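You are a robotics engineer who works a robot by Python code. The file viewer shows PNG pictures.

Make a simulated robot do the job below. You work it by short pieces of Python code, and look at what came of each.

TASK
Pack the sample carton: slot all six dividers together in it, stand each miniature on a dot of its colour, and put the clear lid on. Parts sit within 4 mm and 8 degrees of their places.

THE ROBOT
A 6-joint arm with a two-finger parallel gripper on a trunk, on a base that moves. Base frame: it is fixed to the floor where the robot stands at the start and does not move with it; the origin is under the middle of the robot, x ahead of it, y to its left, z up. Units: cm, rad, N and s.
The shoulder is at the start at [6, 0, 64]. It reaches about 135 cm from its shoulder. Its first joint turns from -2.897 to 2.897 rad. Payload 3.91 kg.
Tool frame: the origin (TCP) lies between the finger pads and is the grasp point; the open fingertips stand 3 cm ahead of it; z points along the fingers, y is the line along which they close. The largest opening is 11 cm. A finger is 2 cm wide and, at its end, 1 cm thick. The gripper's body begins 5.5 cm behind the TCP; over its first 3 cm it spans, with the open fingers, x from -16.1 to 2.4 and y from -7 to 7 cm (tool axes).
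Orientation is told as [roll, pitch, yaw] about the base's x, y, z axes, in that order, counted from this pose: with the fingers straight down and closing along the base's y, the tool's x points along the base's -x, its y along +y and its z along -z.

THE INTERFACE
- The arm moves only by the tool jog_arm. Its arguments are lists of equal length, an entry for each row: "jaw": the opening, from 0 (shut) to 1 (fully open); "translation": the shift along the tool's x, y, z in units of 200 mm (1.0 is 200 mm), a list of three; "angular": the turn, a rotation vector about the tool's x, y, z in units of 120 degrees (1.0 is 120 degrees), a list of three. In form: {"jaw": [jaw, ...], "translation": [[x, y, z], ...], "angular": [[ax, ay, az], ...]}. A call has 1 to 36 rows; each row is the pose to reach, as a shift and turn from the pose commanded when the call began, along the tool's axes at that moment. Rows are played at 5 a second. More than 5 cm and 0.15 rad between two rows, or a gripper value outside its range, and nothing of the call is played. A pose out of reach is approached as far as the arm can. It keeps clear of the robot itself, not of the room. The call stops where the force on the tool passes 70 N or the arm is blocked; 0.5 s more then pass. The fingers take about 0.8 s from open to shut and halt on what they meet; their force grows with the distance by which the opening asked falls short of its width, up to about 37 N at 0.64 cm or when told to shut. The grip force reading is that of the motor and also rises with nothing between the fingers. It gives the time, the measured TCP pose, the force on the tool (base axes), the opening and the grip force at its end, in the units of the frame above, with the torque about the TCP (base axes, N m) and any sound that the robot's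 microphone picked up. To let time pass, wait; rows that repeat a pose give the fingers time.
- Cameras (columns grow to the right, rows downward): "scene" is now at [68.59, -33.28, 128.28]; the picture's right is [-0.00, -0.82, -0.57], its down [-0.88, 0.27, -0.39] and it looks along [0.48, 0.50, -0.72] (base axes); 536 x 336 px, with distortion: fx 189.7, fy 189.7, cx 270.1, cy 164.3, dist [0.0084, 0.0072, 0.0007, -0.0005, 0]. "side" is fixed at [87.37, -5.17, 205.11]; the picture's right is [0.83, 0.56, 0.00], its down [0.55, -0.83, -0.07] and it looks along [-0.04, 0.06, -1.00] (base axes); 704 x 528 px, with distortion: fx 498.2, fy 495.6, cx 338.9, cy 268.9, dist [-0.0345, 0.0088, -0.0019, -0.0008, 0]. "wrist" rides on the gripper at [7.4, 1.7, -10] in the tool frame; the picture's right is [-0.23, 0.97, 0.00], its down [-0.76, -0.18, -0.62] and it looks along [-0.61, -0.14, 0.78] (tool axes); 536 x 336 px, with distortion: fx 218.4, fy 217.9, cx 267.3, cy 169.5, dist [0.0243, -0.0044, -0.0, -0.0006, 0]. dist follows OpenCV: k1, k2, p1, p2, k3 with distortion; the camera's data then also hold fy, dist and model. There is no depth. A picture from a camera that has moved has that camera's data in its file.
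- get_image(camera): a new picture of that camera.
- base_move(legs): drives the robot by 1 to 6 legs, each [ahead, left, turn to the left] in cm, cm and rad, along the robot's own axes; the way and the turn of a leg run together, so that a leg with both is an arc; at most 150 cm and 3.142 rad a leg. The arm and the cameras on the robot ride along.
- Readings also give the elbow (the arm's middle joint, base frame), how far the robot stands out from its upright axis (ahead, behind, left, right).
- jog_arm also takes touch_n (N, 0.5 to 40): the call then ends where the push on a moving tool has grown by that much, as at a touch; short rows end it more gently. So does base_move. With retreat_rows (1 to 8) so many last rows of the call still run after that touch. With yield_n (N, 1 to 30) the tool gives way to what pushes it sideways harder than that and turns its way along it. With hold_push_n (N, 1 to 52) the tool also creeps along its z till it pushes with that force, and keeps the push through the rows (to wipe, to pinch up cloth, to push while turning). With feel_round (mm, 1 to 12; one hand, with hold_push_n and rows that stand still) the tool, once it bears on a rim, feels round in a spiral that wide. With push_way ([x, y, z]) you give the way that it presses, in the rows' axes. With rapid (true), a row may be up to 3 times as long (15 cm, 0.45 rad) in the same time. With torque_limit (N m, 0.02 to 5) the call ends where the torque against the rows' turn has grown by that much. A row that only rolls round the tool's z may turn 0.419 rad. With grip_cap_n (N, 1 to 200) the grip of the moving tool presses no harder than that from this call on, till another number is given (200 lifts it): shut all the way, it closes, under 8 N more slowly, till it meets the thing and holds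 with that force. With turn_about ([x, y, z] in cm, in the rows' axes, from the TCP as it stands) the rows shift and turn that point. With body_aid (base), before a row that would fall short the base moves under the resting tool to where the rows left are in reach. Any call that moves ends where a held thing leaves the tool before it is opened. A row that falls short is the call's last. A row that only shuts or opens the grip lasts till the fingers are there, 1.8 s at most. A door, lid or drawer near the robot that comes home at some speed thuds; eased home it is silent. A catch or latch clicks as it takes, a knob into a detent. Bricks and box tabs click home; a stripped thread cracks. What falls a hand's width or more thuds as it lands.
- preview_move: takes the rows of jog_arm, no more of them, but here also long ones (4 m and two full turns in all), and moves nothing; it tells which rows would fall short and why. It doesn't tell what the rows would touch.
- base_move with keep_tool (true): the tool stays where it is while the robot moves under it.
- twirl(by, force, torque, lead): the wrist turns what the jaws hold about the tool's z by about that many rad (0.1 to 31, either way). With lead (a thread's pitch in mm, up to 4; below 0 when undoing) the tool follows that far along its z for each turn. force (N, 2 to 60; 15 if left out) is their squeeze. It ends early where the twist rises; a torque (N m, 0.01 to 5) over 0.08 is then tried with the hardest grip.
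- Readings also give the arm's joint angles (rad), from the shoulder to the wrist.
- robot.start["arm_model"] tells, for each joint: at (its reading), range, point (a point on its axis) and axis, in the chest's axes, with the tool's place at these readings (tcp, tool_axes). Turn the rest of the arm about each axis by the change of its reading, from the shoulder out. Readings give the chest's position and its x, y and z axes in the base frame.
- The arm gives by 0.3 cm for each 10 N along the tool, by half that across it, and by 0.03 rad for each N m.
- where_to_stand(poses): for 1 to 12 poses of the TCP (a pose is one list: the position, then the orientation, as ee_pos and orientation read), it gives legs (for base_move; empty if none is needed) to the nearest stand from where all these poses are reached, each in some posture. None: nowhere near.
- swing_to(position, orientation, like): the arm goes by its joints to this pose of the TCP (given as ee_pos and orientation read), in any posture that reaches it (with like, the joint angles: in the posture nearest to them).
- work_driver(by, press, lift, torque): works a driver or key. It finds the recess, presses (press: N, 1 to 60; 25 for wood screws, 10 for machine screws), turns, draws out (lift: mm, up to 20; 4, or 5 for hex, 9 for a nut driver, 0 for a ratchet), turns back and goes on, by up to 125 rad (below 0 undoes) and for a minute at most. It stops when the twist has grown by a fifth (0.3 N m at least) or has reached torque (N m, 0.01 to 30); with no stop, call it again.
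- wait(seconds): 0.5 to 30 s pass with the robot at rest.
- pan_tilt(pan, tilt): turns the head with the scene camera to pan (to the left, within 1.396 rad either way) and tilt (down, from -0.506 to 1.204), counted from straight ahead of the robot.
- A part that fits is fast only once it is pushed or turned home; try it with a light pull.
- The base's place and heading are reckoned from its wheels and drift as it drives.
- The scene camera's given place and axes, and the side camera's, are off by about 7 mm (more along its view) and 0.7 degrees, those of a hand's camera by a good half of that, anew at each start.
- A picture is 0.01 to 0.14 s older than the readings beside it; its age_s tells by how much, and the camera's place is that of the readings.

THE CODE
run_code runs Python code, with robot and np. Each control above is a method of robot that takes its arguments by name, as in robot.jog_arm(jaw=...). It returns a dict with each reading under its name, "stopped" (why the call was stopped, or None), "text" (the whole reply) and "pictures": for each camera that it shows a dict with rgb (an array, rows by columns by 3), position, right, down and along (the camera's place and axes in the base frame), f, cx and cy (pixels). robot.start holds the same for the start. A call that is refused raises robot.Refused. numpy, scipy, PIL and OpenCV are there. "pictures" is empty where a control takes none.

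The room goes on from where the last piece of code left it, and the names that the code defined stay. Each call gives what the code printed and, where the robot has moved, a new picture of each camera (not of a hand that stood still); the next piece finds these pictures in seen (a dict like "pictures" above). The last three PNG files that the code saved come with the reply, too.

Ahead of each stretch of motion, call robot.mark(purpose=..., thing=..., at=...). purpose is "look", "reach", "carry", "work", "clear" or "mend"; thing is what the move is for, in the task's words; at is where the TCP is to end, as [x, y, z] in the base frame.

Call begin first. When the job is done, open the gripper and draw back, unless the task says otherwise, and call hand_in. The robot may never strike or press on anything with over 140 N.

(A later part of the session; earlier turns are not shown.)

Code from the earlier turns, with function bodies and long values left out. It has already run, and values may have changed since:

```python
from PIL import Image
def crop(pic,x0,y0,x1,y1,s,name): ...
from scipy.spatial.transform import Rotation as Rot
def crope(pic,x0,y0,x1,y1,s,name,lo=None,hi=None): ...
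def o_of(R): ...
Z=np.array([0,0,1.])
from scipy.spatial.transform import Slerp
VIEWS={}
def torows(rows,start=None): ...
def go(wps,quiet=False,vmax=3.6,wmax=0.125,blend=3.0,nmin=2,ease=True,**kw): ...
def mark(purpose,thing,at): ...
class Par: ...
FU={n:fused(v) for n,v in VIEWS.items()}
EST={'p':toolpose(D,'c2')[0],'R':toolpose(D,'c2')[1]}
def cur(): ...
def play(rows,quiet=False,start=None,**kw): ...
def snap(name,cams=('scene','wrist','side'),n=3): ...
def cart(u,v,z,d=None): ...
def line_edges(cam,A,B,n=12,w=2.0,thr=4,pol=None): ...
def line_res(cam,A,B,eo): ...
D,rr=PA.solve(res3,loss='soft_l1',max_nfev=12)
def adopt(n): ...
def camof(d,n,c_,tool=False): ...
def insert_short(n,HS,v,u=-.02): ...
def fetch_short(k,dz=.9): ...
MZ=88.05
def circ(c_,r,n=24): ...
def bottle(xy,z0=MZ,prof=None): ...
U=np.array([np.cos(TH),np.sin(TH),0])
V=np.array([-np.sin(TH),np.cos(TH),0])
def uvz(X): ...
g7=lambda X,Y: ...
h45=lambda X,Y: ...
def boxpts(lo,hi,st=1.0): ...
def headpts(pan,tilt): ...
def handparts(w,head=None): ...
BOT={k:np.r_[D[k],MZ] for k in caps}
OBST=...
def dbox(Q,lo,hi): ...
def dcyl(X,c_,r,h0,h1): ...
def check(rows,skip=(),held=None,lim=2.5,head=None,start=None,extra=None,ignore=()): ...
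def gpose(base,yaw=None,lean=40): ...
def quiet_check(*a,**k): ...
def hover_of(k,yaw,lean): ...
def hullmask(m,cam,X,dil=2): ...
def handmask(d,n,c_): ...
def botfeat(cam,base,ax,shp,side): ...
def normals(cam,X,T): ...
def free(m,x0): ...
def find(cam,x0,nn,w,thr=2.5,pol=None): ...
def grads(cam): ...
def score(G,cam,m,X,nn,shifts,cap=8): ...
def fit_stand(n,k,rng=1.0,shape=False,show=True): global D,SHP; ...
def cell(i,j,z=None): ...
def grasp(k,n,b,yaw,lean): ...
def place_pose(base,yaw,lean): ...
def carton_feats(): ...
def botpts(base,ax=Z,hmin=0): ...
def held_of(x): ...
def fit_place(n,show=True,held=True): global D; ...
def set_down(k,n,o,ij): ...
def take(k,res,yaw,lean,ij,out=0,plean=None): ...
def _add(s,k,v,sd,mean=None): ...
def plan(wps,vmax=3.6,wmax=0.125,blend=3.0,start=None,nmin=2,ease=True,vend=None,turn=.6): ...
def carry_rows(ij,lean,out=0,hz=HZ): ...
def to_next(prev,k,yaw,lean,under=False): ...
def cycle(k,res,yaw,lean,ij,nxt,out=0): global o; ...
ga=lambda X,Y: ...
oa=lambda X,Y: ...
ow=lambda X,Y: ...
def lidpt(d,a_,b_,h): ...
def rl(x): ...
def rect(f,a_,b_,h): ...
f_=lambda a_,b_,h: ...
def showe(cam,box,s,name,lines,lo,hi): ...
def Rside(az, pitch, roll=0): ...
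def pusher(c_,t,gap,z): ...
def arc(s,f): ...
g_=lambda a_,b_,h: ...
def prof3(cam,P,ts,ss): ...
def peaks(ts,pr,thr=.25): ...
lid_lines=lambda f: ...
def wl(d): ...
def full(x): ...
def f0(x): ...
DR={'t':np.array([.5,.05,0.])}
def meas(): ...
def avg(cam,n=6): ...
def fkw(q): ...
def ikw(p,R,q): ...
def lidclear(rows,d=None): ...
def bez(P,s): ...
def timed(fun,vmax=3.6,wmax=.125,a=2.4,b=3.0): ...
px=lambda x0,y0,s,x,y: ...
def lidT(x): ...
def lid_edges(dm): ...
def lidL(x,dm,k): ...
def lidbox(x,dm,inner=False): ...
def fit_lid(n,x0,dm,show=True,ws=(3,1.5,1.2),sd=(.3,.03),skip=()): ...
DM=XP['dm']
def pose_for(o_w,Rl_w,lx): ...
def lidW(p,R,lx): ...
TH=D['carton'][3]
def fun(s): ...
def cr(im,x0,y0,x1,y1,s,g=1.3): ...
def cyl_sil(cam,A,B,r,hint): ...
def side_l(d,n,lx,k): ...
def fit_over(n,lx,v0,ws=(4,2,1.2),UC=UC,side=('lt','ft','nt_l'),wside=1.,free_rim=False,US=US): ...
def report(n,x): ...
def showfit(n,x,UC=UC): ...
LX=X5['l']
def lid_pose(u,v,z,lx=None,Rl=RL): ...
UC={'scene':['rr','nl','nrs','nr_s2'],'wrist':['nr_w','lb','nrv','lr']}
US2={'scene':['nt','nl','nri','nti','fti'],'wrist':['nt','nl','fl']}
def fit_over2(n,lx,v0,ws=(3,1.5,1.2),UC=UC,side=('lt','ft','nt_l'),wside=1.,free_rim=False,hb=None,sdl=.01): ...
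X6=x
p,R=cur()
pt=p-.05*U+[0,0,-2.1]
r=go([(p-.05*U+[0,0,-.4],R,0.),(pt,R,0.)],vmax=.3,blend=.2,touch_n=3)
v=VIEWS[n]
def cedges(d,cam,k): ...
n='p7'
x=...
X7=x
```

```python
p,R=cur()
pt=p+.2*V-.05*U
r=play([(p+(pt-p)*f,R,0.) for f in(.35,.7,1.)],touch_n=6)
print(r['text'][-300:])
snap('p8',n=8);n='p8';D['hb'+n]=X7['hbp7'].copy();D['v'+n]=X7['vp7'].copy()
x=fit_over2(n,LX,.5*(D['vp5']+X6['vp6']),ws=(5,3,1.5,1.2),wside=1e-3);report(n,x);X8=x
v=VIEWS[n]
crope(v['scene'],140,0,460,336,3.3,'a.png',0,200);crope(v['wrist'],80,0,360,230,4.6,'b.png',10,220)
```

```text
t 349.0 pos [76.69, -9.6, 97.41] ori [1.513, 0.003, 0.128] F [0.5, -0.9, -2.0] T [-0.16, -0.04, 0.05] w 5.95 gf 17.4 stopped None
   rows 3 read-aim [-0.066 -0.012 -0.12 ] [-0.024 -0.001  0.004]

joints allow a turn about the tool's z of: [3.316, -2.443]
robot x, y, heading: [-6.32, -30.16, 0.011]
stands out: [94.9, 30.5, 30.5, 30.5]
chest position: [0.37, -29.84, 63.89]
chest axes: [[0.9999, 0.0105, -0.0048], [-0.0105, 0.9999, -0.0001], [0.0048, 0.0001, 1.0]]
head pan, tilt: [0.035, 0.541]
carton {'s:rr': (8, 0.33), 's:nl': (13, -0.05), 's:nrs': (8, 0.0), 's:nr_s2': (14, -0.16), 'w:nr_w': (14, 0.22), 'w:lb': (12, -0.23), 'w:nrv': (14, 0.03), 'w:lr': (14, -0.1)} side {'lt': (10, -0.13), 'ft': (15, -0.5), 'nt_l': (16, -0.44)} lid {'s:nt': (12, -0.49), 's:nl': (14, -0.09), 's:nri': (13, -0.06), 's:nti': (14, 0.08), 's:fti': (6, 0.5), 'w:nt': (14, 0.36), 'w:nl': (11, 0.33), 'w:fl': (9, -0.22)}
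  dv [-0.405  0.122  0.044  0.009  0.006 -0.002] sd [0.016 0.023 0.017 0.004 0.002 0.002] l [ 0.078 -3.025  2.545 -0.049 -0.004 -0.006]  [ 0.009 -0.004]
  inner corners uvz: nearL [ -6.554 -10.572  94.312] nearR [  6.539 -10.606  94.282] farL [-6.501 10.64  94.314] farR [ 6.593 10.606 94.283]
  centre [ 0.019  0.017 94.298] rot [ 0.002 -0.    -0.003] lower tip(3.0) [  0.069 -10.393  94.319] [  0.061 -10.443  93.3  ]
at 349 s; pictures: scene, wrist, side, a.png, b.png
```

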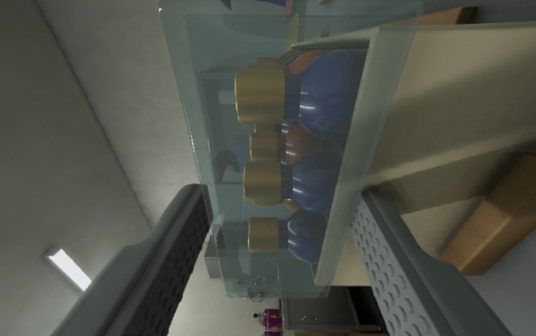

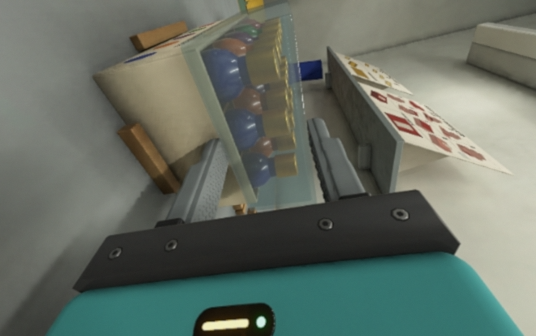

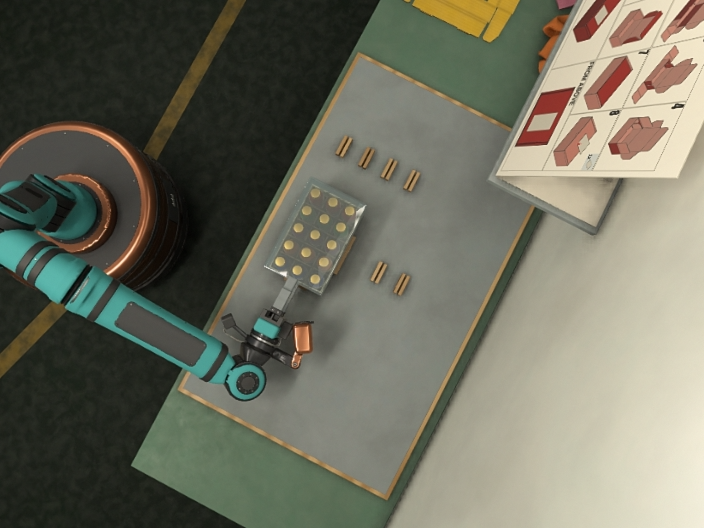

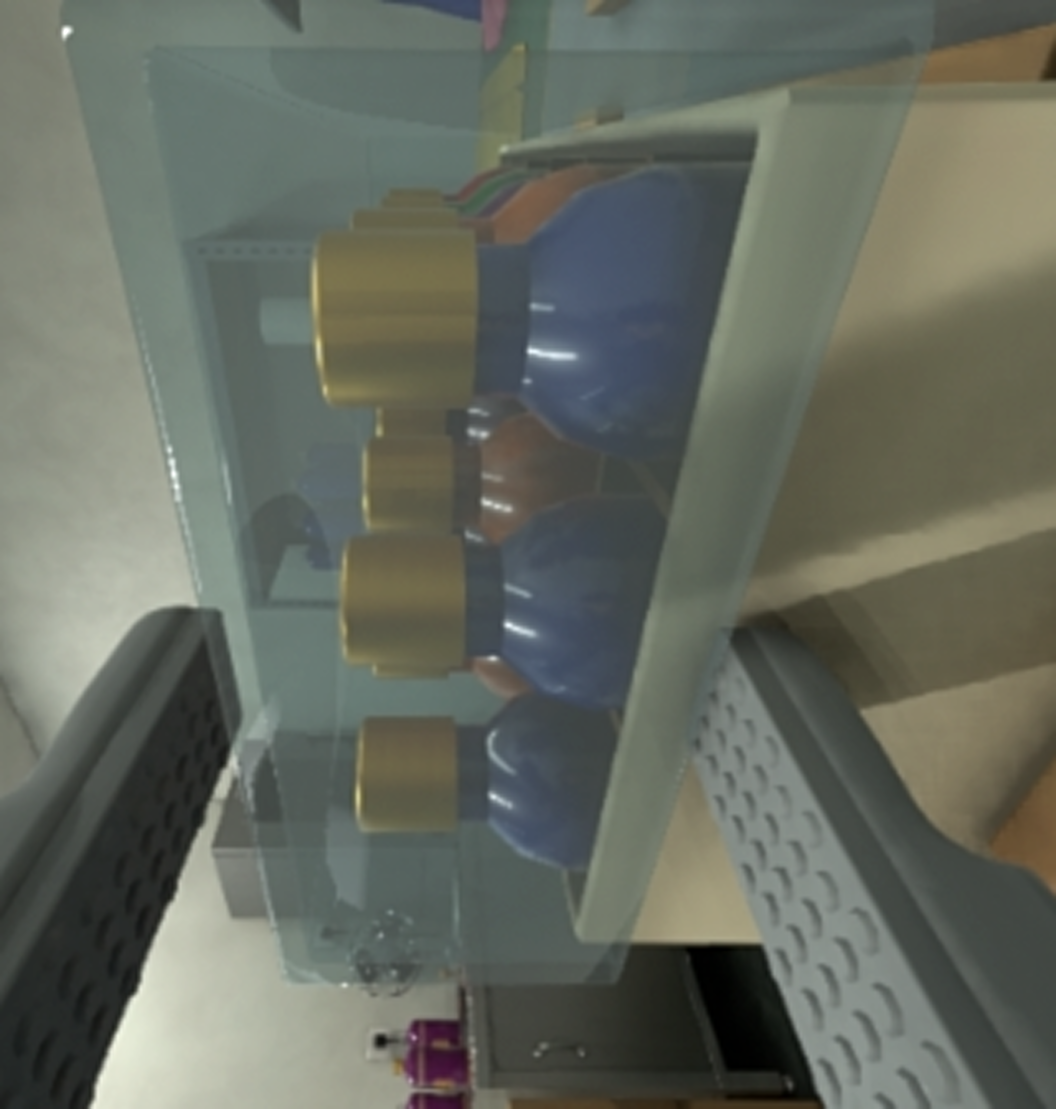

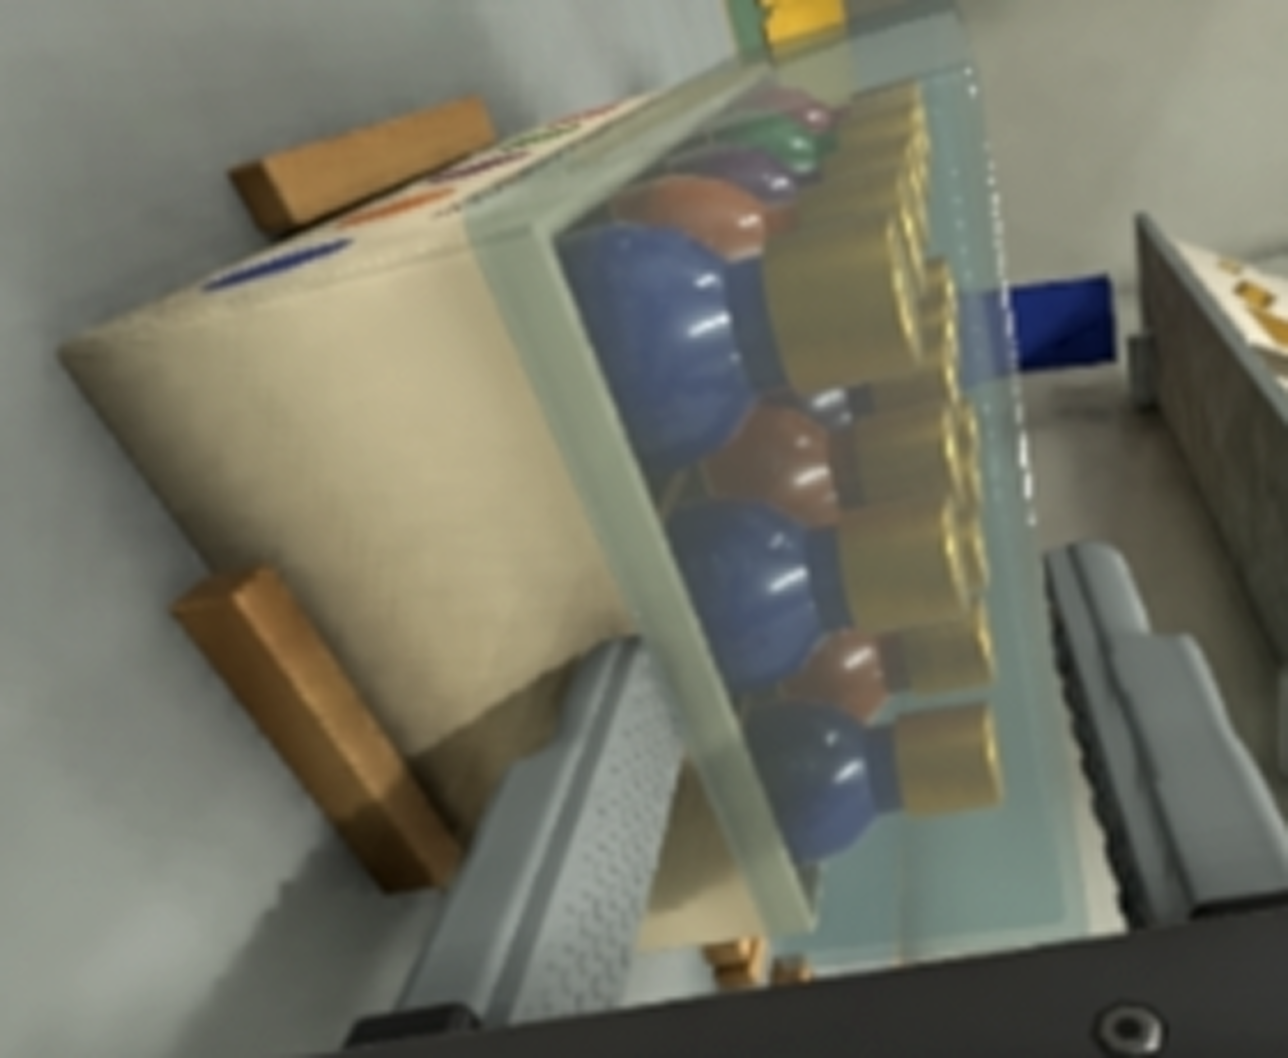

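```python
EST.update(p=FU['p8'][0],R=FU['p8'][1]);p,R=cur()
pt=p-.03*V+[0,0,-1.2]
r=go([(pt,R,0.)],vmax=.25,touch_n=4)
print(r['text'][-300:])
snap('p9',n=8);n='p9';D['hb'+n]=X8['hbp8'].copy();D['v'+n]=X8['vp8'].copy()
x=fit_over2(n,LX,X8['vp8'],ws=(5,3,1.5,1.2),wside=1e-3);report(n,x);X9=x
v=VIEWS[n]
crope(v['scene'],140,0,460,336,3.3,'a.png',0,200);crope(v['wrist'],80,0,360,230,4.6,'b.png',10,220)
```

```text
t 351.3 pos [76.67, -9.7, 96.39] ori [1.519, -0.002, 0.127] F [0.1, 0.6, 1.7] T [0.05, -0.1, 0.01] w 5.95 gf 16.7 stopped stopped in row 8: the force on the tool changed by as much as was asked; the commanded pose now lies on the row's line, as far along as the tool got
   > stopped in row 8: the force on the tool changed by as much as was asked; the commanded pose now lies on the row's line, as far along as the tool got
   rows 8 read-aim [-0.082 -0.093  0.193] [ 0.008 -0.004 -0.   ]
sition: [0.36, -29.84, 63.89]
chest axes: [[0.9999, 0.0105, -0.0047], [-0.0105, 0.9999, -0.0001], [0.0047, 0.0001, 1.0]]
head pan, tilt: [0.035, 0.541]
stopped in row 8: the force on the tool changed by as much as was asked; the commanded pose now lies on the row's line, as far along as the tool got
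carton {'s:rr': (14, 0.08), 's:nl': (14, 0.01), 's:nrs': (10, -0.02), 's:nr_s2': (14, -0.14), 'w:nr_w': (14, 0.24), 'w:lb': (11, -0.08), 'w:nrv': (13, 0.02), 'w:lr': (14, -0.07)} side {'lt': (10, 0.08), 'ft': (14, -0.5), 'nt_l': (16, -0.52)} lid {'s:nt': (14, -0.48), 's:nl': (14, -0.08), 's:nri': (13, -0.01), 's:nti': (14, 0.11), 's:fti': (5, 0.78), 'w:nt': (14, 0.38), 'w:nl': (9, 0.36), 'w:fl': (9, -0.25)}
  dv [-0.399  0.187  0.092  0.01   0.007  0.   ] sd [0.013 0.017 0.016 0.004 0.002 0.002] l [ 0.079 -3.026  2.547 -0.049 -0.005 -0.006]  [ 0.009 -0.004]
  inner corners uvz: nearL [ -6.621 -10.615  93.385] nearR [  6.473 -10.617  93.398] farL [-6.616 10.597 93.543] farR [ 6.477 10.594 93.557]
  centre [-0.072 -0.01  93.471] rot [-0.001 -0.007 -0.   ] lower tip(3.0) [  0.003 -10.421  93.417] [ -0.002 -10.463  92.398]
at 351 s; pictures: scene, wrist, side, a.png, b.png
```

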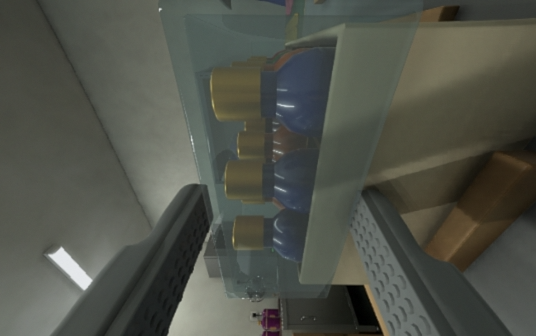

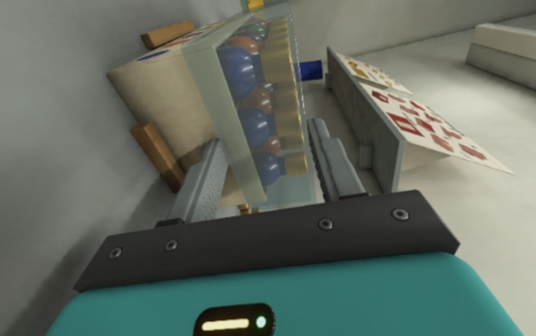

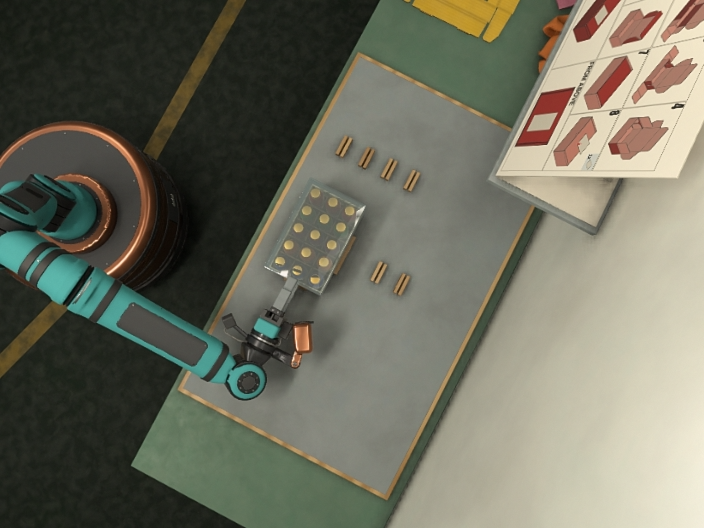

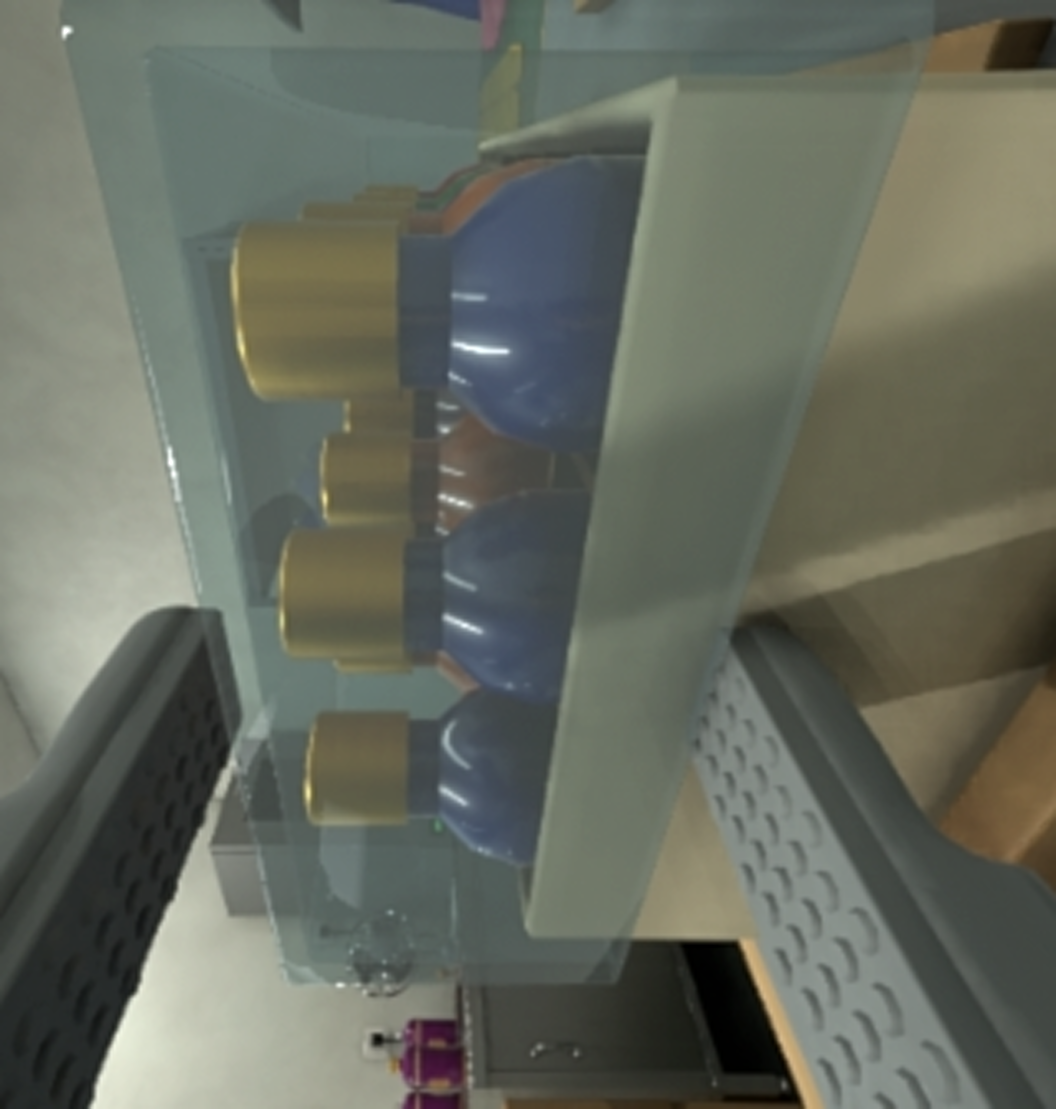

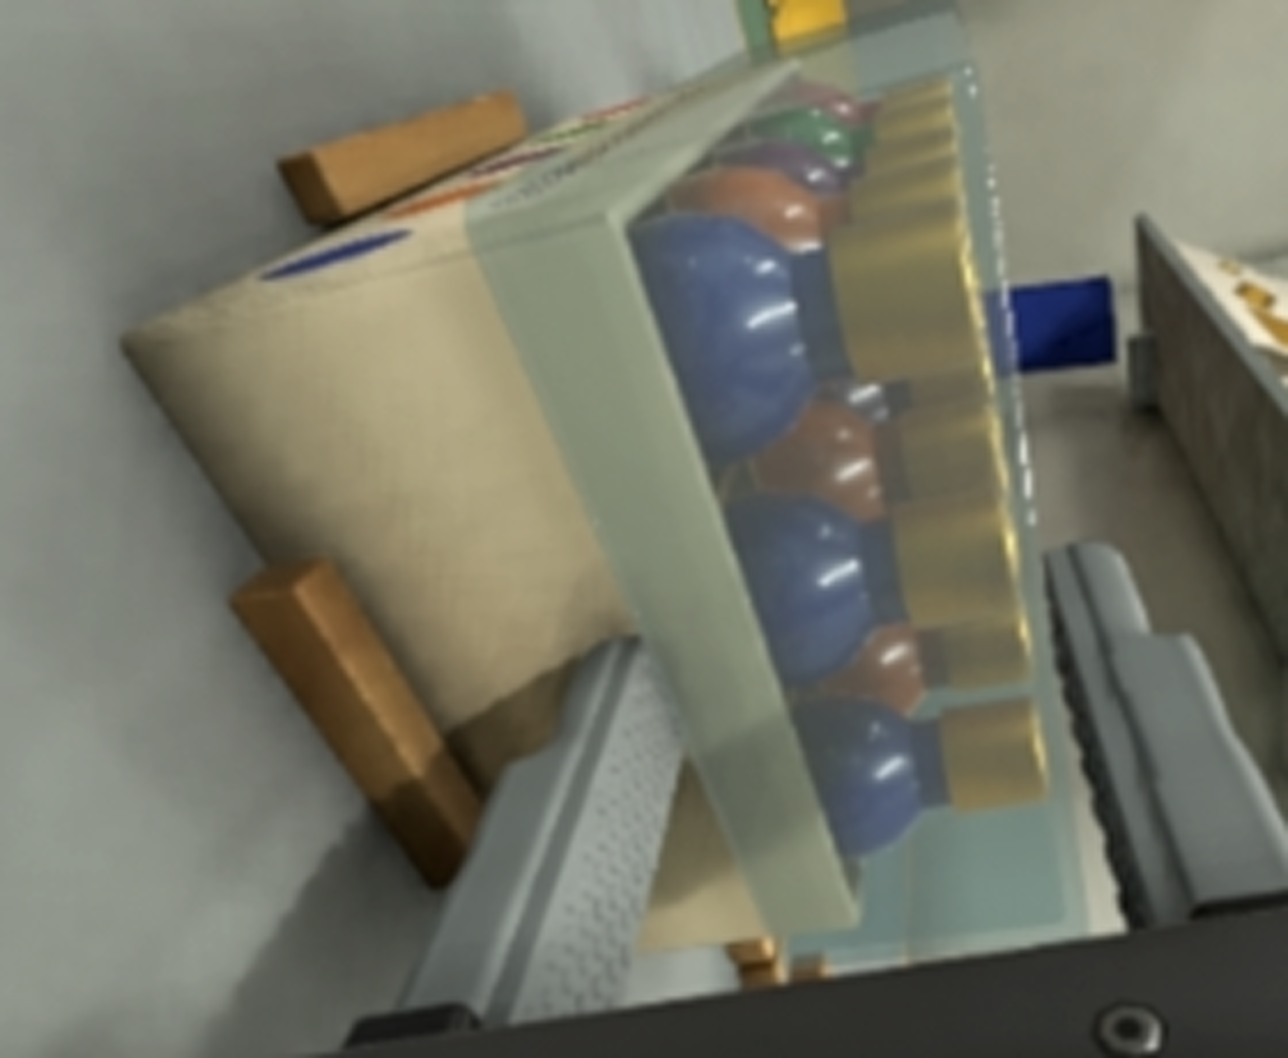

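```python
D['vp9']=X9['vp9'].copy();D['vp9'][3:]=[.004,.007,0];D['hbp9']=X9['hbp9'];adopt('p9');p0,R0_=cur()
TOPZ=93.39+DM[2]
PT_=np.array([0,-5.05,2.95]);P0=p0+R0_@PT_;print(uvz(P0),TOPZ)
Rp=Rside(np.degrees(TH)+90,35);sl=Slerp([0,1],Rot.from_matrix([R0_,Rp]))
def fun(s):
    P=bez([P0,P0-5.5*V,cart(0,-15,99),cart(0,-14.5,105),cart(0,-.5,103),cart(0,0,TOPZ+.6)],s)
    sr=np.clip((s-.12)/.8,0,1);sr=sr*sr*(3-2*sr);R=sl(sr).as_matrix()
    return P-R@PT_,R,.73
rows=timed(fun,vmax=2.8,wmax=.11);print(len(rows))
OBST['lidon']=([-6.9,-10.9,93.4],[6.8,10.9,TOPZ]);OBST['stop']=([-2.7,-11.8,88],[2.7,-10.4,89.6])
check(rows,lim=3,skip=list(BOT),start=(p0,R0_))
for p,R,j in rows:
    Q_=uvz(p+handparts(8.)['fingers'][0]@R.T);print(uvz(p+R@PT_),round(float(dbox(Q_,*OBST['lidon']).min()),2))
rows=[(p0,R0_,.73)]+rows
print(robot.preview_move(**torows(rows))['text'])
```

```text
[ -0.01  -10.586  91.335] 99.34925282236935
13
  near: {'fingers/table': (2.8, 0), 'fingers/carton': (0.5, 0), 'fingers/lidon': (0.6, 12), 'fingers/stop': (1.8, 0), 'body/table': (1.7, 0), 'wrist/table': (2.9, 0)} | q5 min 1.43 max joint step 0.08
[ -0.01  -11.445  91.42 ] 1.03
[ -0.009 -13.113  92.357] 2.11
[ -0.007 -14.103  94.667] 3.06
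[ -0.004 -13.949  97.009] 2.83
[ -0.003 -13.048  99.02 ] 1.95
[ -0.002 -11.584 100.569] 1.36
[ -0.001  -9.723 101.606] 2.23
[ -0.     -7.615 102.155] 2.78
[ -0.     -5.366 102.261] 2.88
[ -0.     -3.048 101.923] 2.55
[ -0.     -1.129 101.188] 1.81
[ -0.     -0.158 100.348] 0.97
[-0.    -0.    99.949] 0.57
every row is in reach
at 351 s; pictures: scene, wrist, side
```

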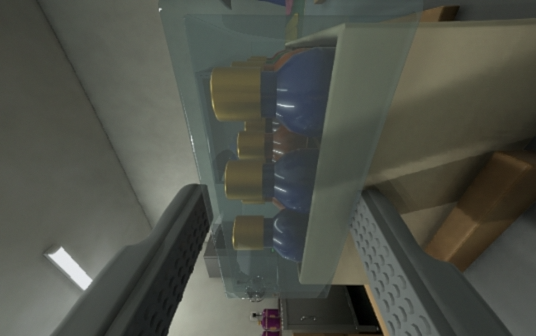

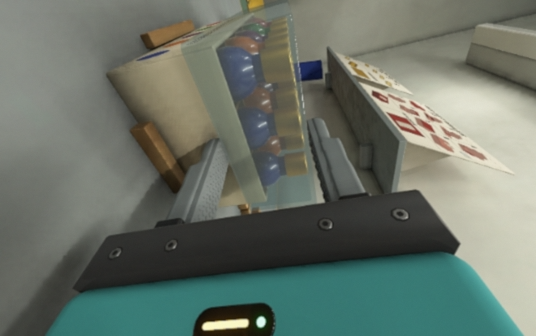

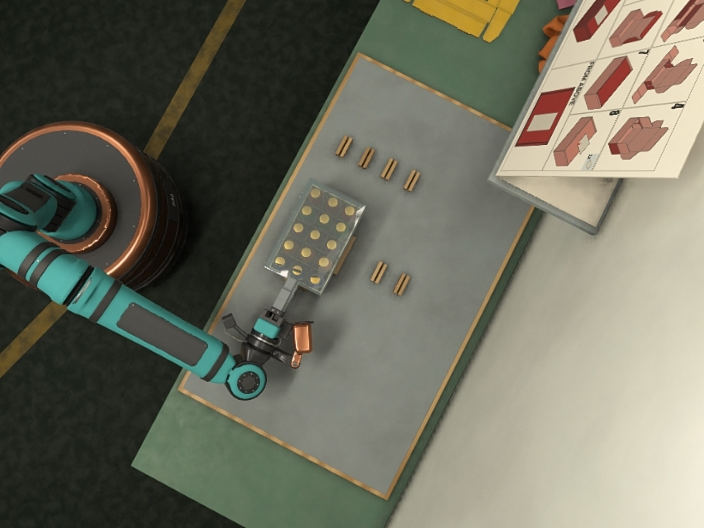

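```python
def fun(s):
    P=bez([P0,P0-5.5*V,cart(0,-15.3,99),cart(0,-15.2,106),cart(0,-.5,103),cart(0,0,TOPZ+.7)],s)
    sr=np.clip((s-.12)/.8,0,1);sr=sr*sr*(3-2*sr);R=sl(sr).as_matrix()
    return P-R@PT_,R,.73
rows=timed(fun,vmax=2.7,wmax=.11)
mark('clear','clear lid',p0-DR['t'])
r=play([(p0,R0_,.73)])
if not r['stopped'] and r['gripper_width']>7.5:
    mark('reach','clear lid',rows[-1][0]-DR['t'])
    r=play(rows)
snap('q1',n=6);v=VIEWS['q1']
crop(v['scene'],0,0,536,336,2.4,'a.png');crop(v['wrist'],0,0,400,230,3.2,'b.png');crop(v['side'],240,160,400,320,7,'c.png')
```

```text
t 351.8 pos [76.68, -9.71, 96.34] ori [1.519, -0.002, 0.127] F [-0.6, 0.7, -0.1] T [0.03, -0.01, 0.02] w 8.06 gf 0.0 stopped None
   > mean force: [0.0, -0.23, 0.5]
   rows 1 read-aim [ 0.399 -0.195 -0.178] [-0.004 -0.008 -0.   ]
t 354.8 pos [75.05, 4.31, 105.64] ori [0.956, -0.005, 0.122] F [0.1, 0.3, 0.3] T [0.01, 0.01, -0.03] w 8.06 gf 0.2 stopped None
   rows 13 read-aim [ 0.49   0.158 -0.238] [-0.003 -0.005 -0.001]
at 355 s; pictures: scene, wrist, side, a.png, b.png, c.png
```

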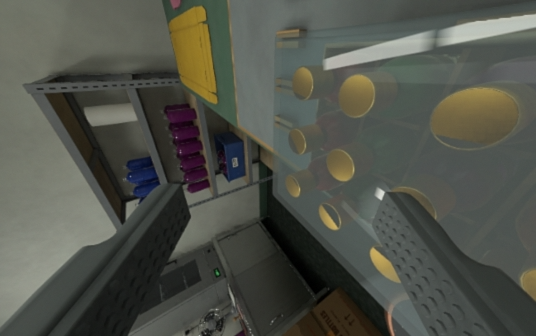

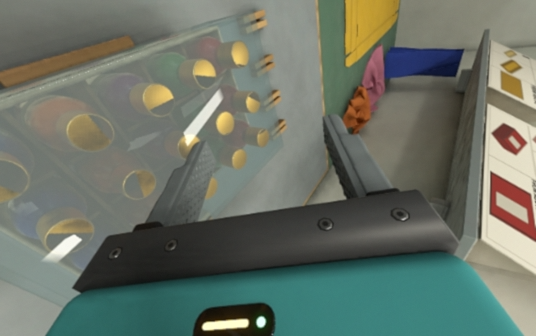

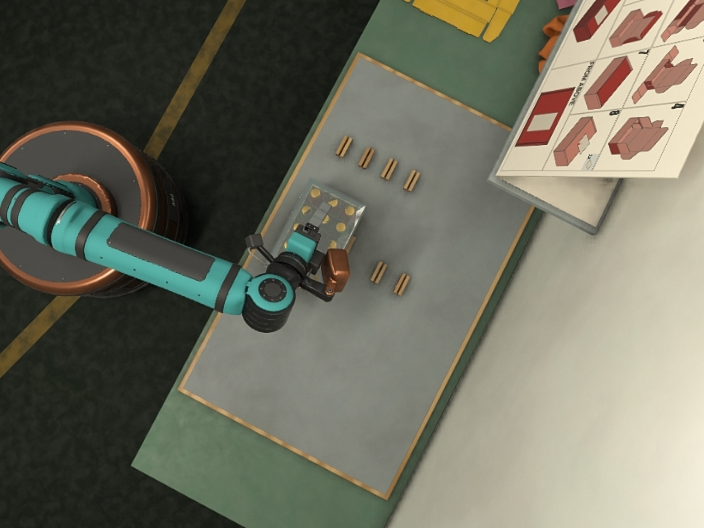

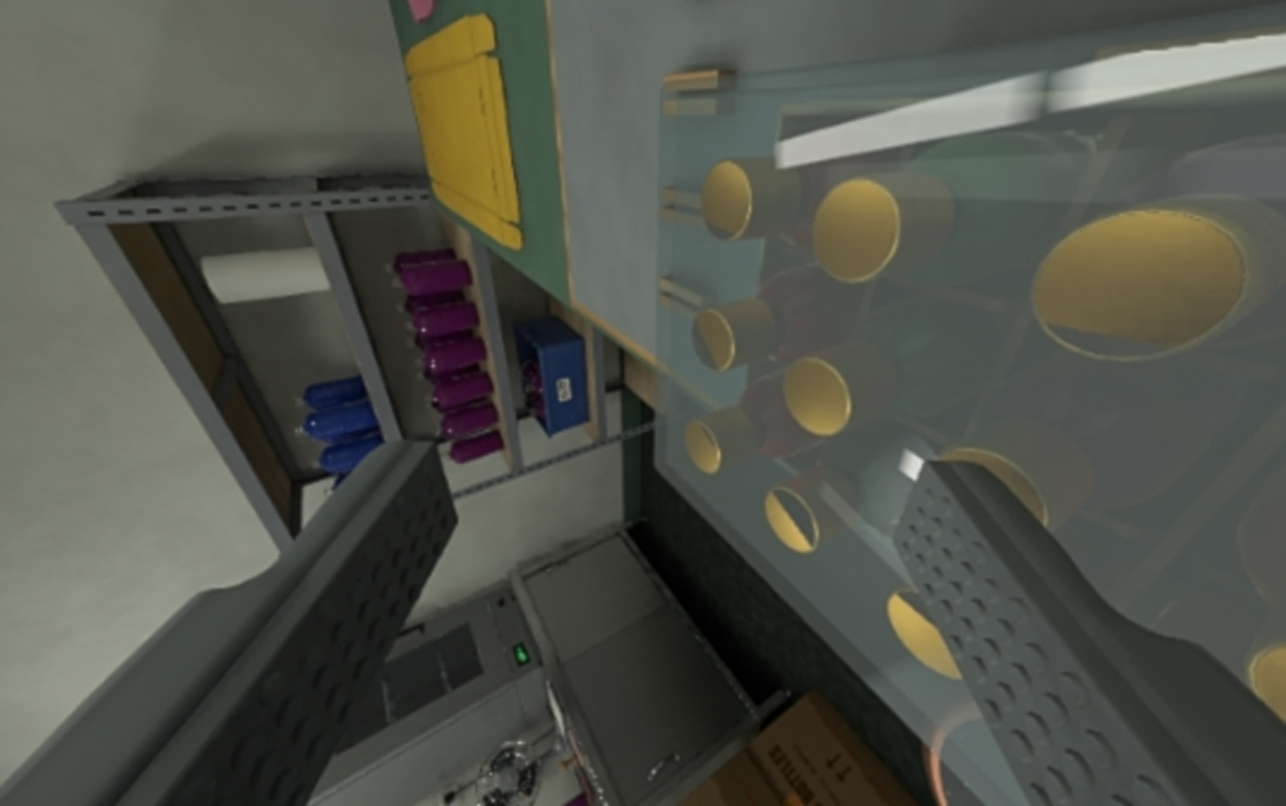

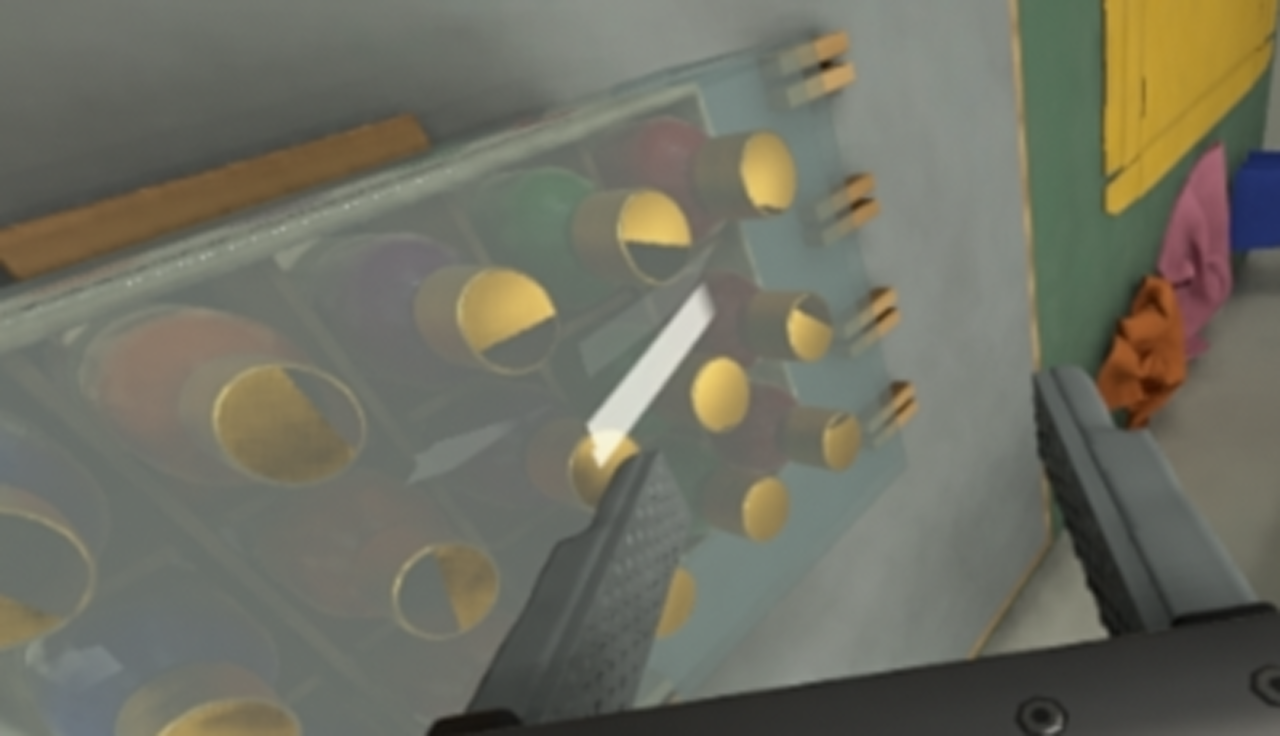

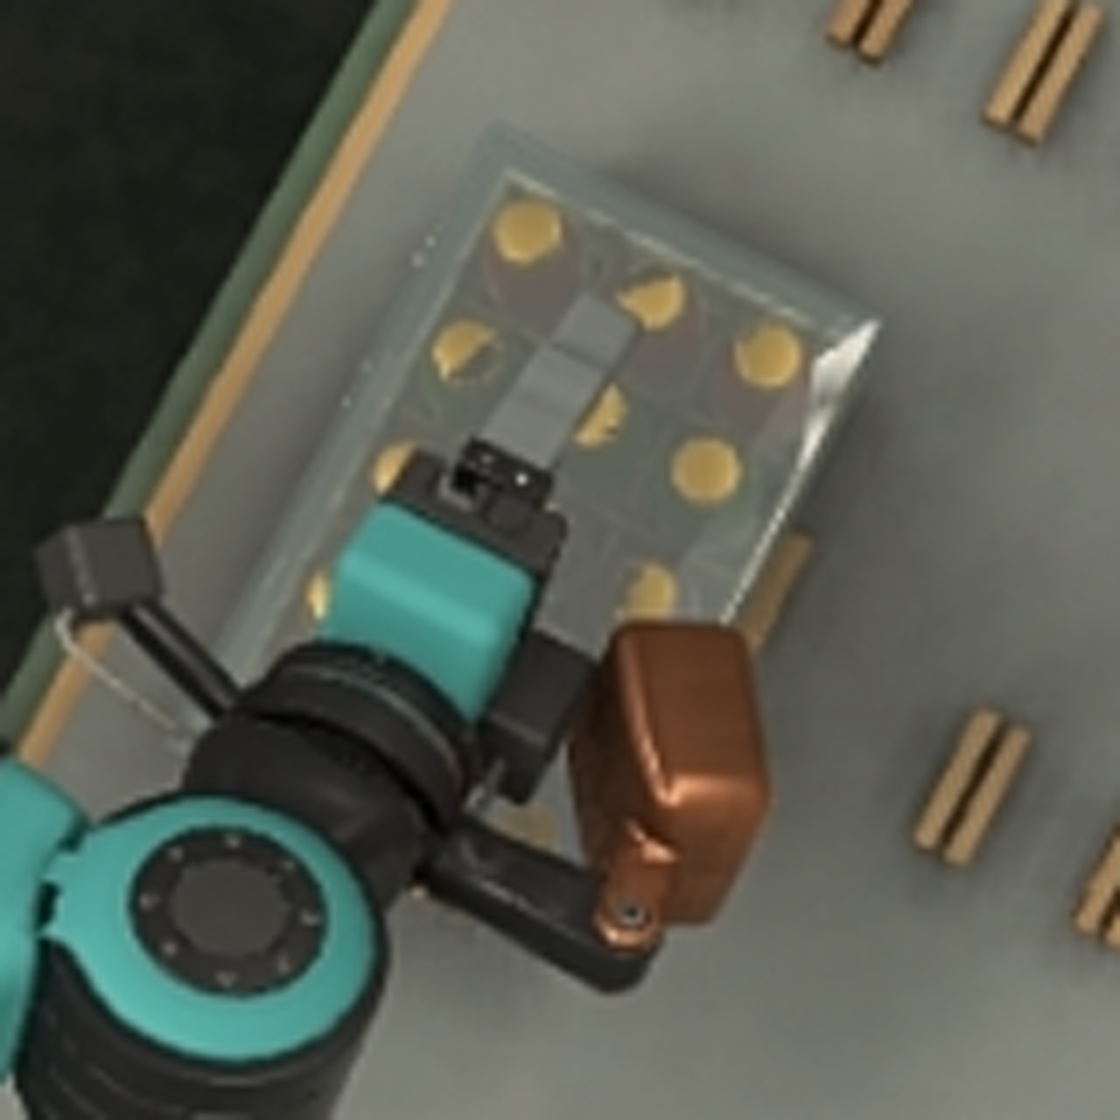

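```python
p,R=cur()
mark('work','clear lid',p-[0,0,.8]-DR['t'])
r=go([(p-[0,0,1.4],R,.73)],vmax=.25,touch_n=8)
print(r['text'][:120],r['text'][-250:])
snap('q2',n=6);v=VIEWS['q2']
print('finger tip',uvz(FU['q2'][0]+FU['q2'][1]@PT_+D['vp9'][:3]),'sank',FU['q2'][0]-FU['q1'][0])
Image.fromarray(np.hstack([cr(VIEWS[m]['side']['rgb'],280,170,380,240,7,1.1) for m in('q1','q2')])).save('a.png')
```

```text
t 356.6 pos [74.93, 4.1, 104.96] ori [0.959, -0.004, 0.121] F [-0.3, 0.2, 3.2] T [0.08, -0.01, 0.03] w 8.01 gf 0.1 stopped stopped in row 7: the force on the tool changed by as much as was asked; the commanded pose now lies on the row's line, as far along as the tool got
   > stopped in row 7: the force on the tool changed by as much as was asked; the commanded pose now lies on the row's line, as far along as the tool got
   rows 9 read-aim [ 0.37  -0.052  0.482] [-0.    -0.004 -0.002]
t: 356.6
ee_pos: [74.93, 4.1, 104.96]
orientation: [0.959, -0.004, 0.121]
force: [-0.3, 0.2, 3.2]
ft_torque: [0.08, -0.0 9, 0.0106, -0.0043], [-0.0106, 0.9999, -0.0009], [0.0042, 0.001, 1.0]]
head pan, tilt: [0.035, 0.541]
stopped in row 7: the force on the tool changed by as much as was asked; the commanded pose now lies on the row's line, as far along as the tool got
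finger tip [ 0.048  0.209 99.343] sank [-0.091 -0.085 -0.611]
at 357 s; pictures: scene, wrist, side, a.png
```

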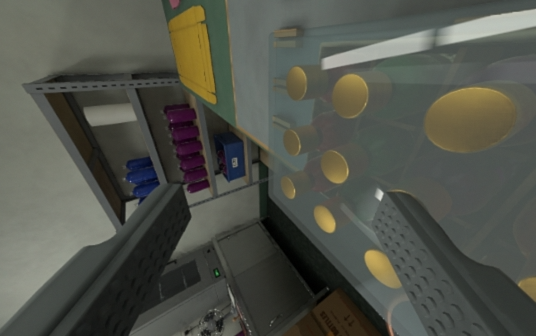

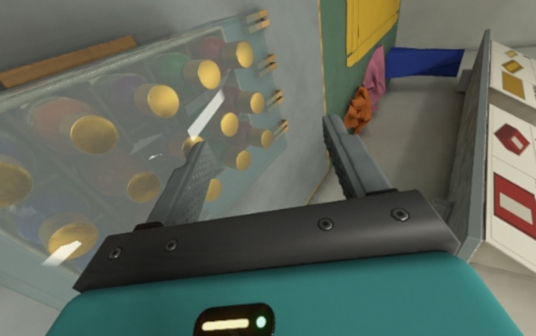

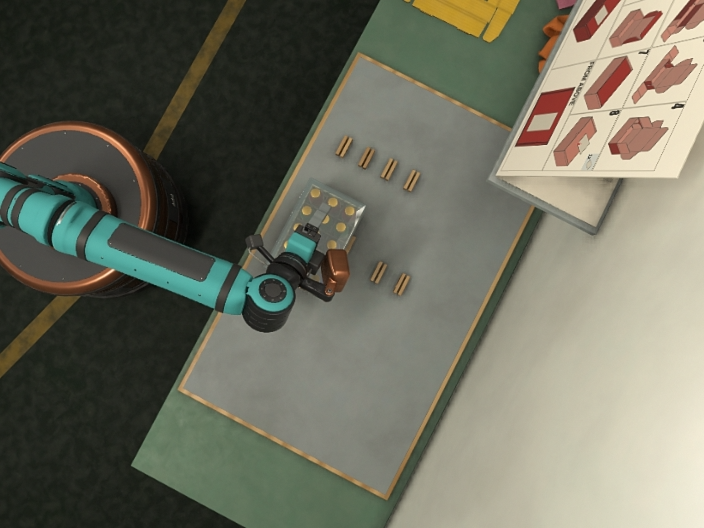

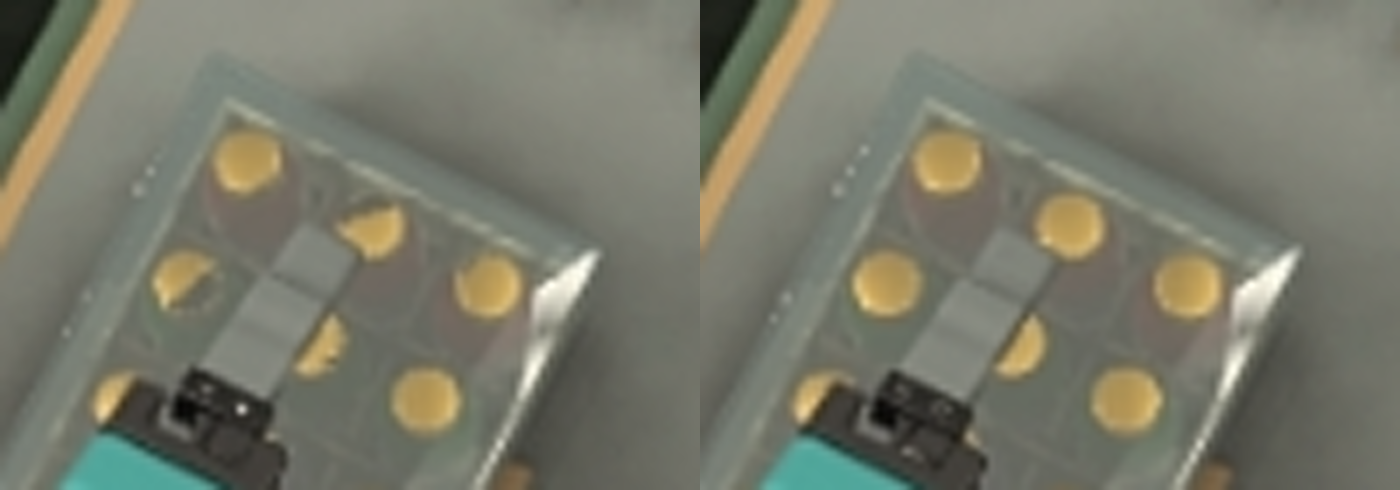

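```python
p,R=cur()
pe=cart(-4,-22,113)
rows=plan([(p+[0,0,4.5]-1.*V,R,.73),(pe,R,.85)],3.6,.125,3.5)
check(rows,lim=2.5,skip=list(BOT))
mark('clear','clear lid',pe-DR['t'])
r=play(rows)
snap('f1',n=8);v=VIEWS['f1']
crope(v['side'],240,160,400,320,7,'a.png',20,215);crop(v['scene'],200,0,536,336,3,'b.png');crop(v['wrist'],0,0,400,230,3.2,'c.png')
```

```text
near: {'fingers/lidon': (0.3, 0)} | q5 min 1.44 max joint step 0.04
t 359.2 pos [73.29, -18.56, 113.32] ori [0.951, -0.009, 0.117] F [0.4, 0.6, 0.0] T [-0.01, 0.01, -0.03] w 9.3 gf 0.0 stopped None
   rows 11 read-aim [-0.058  0.089  0.32 ] [-0.007 -0.006 -0.004]
at 359 s; pictures: scene, wrist, side, a.png, b.png, c.png
```

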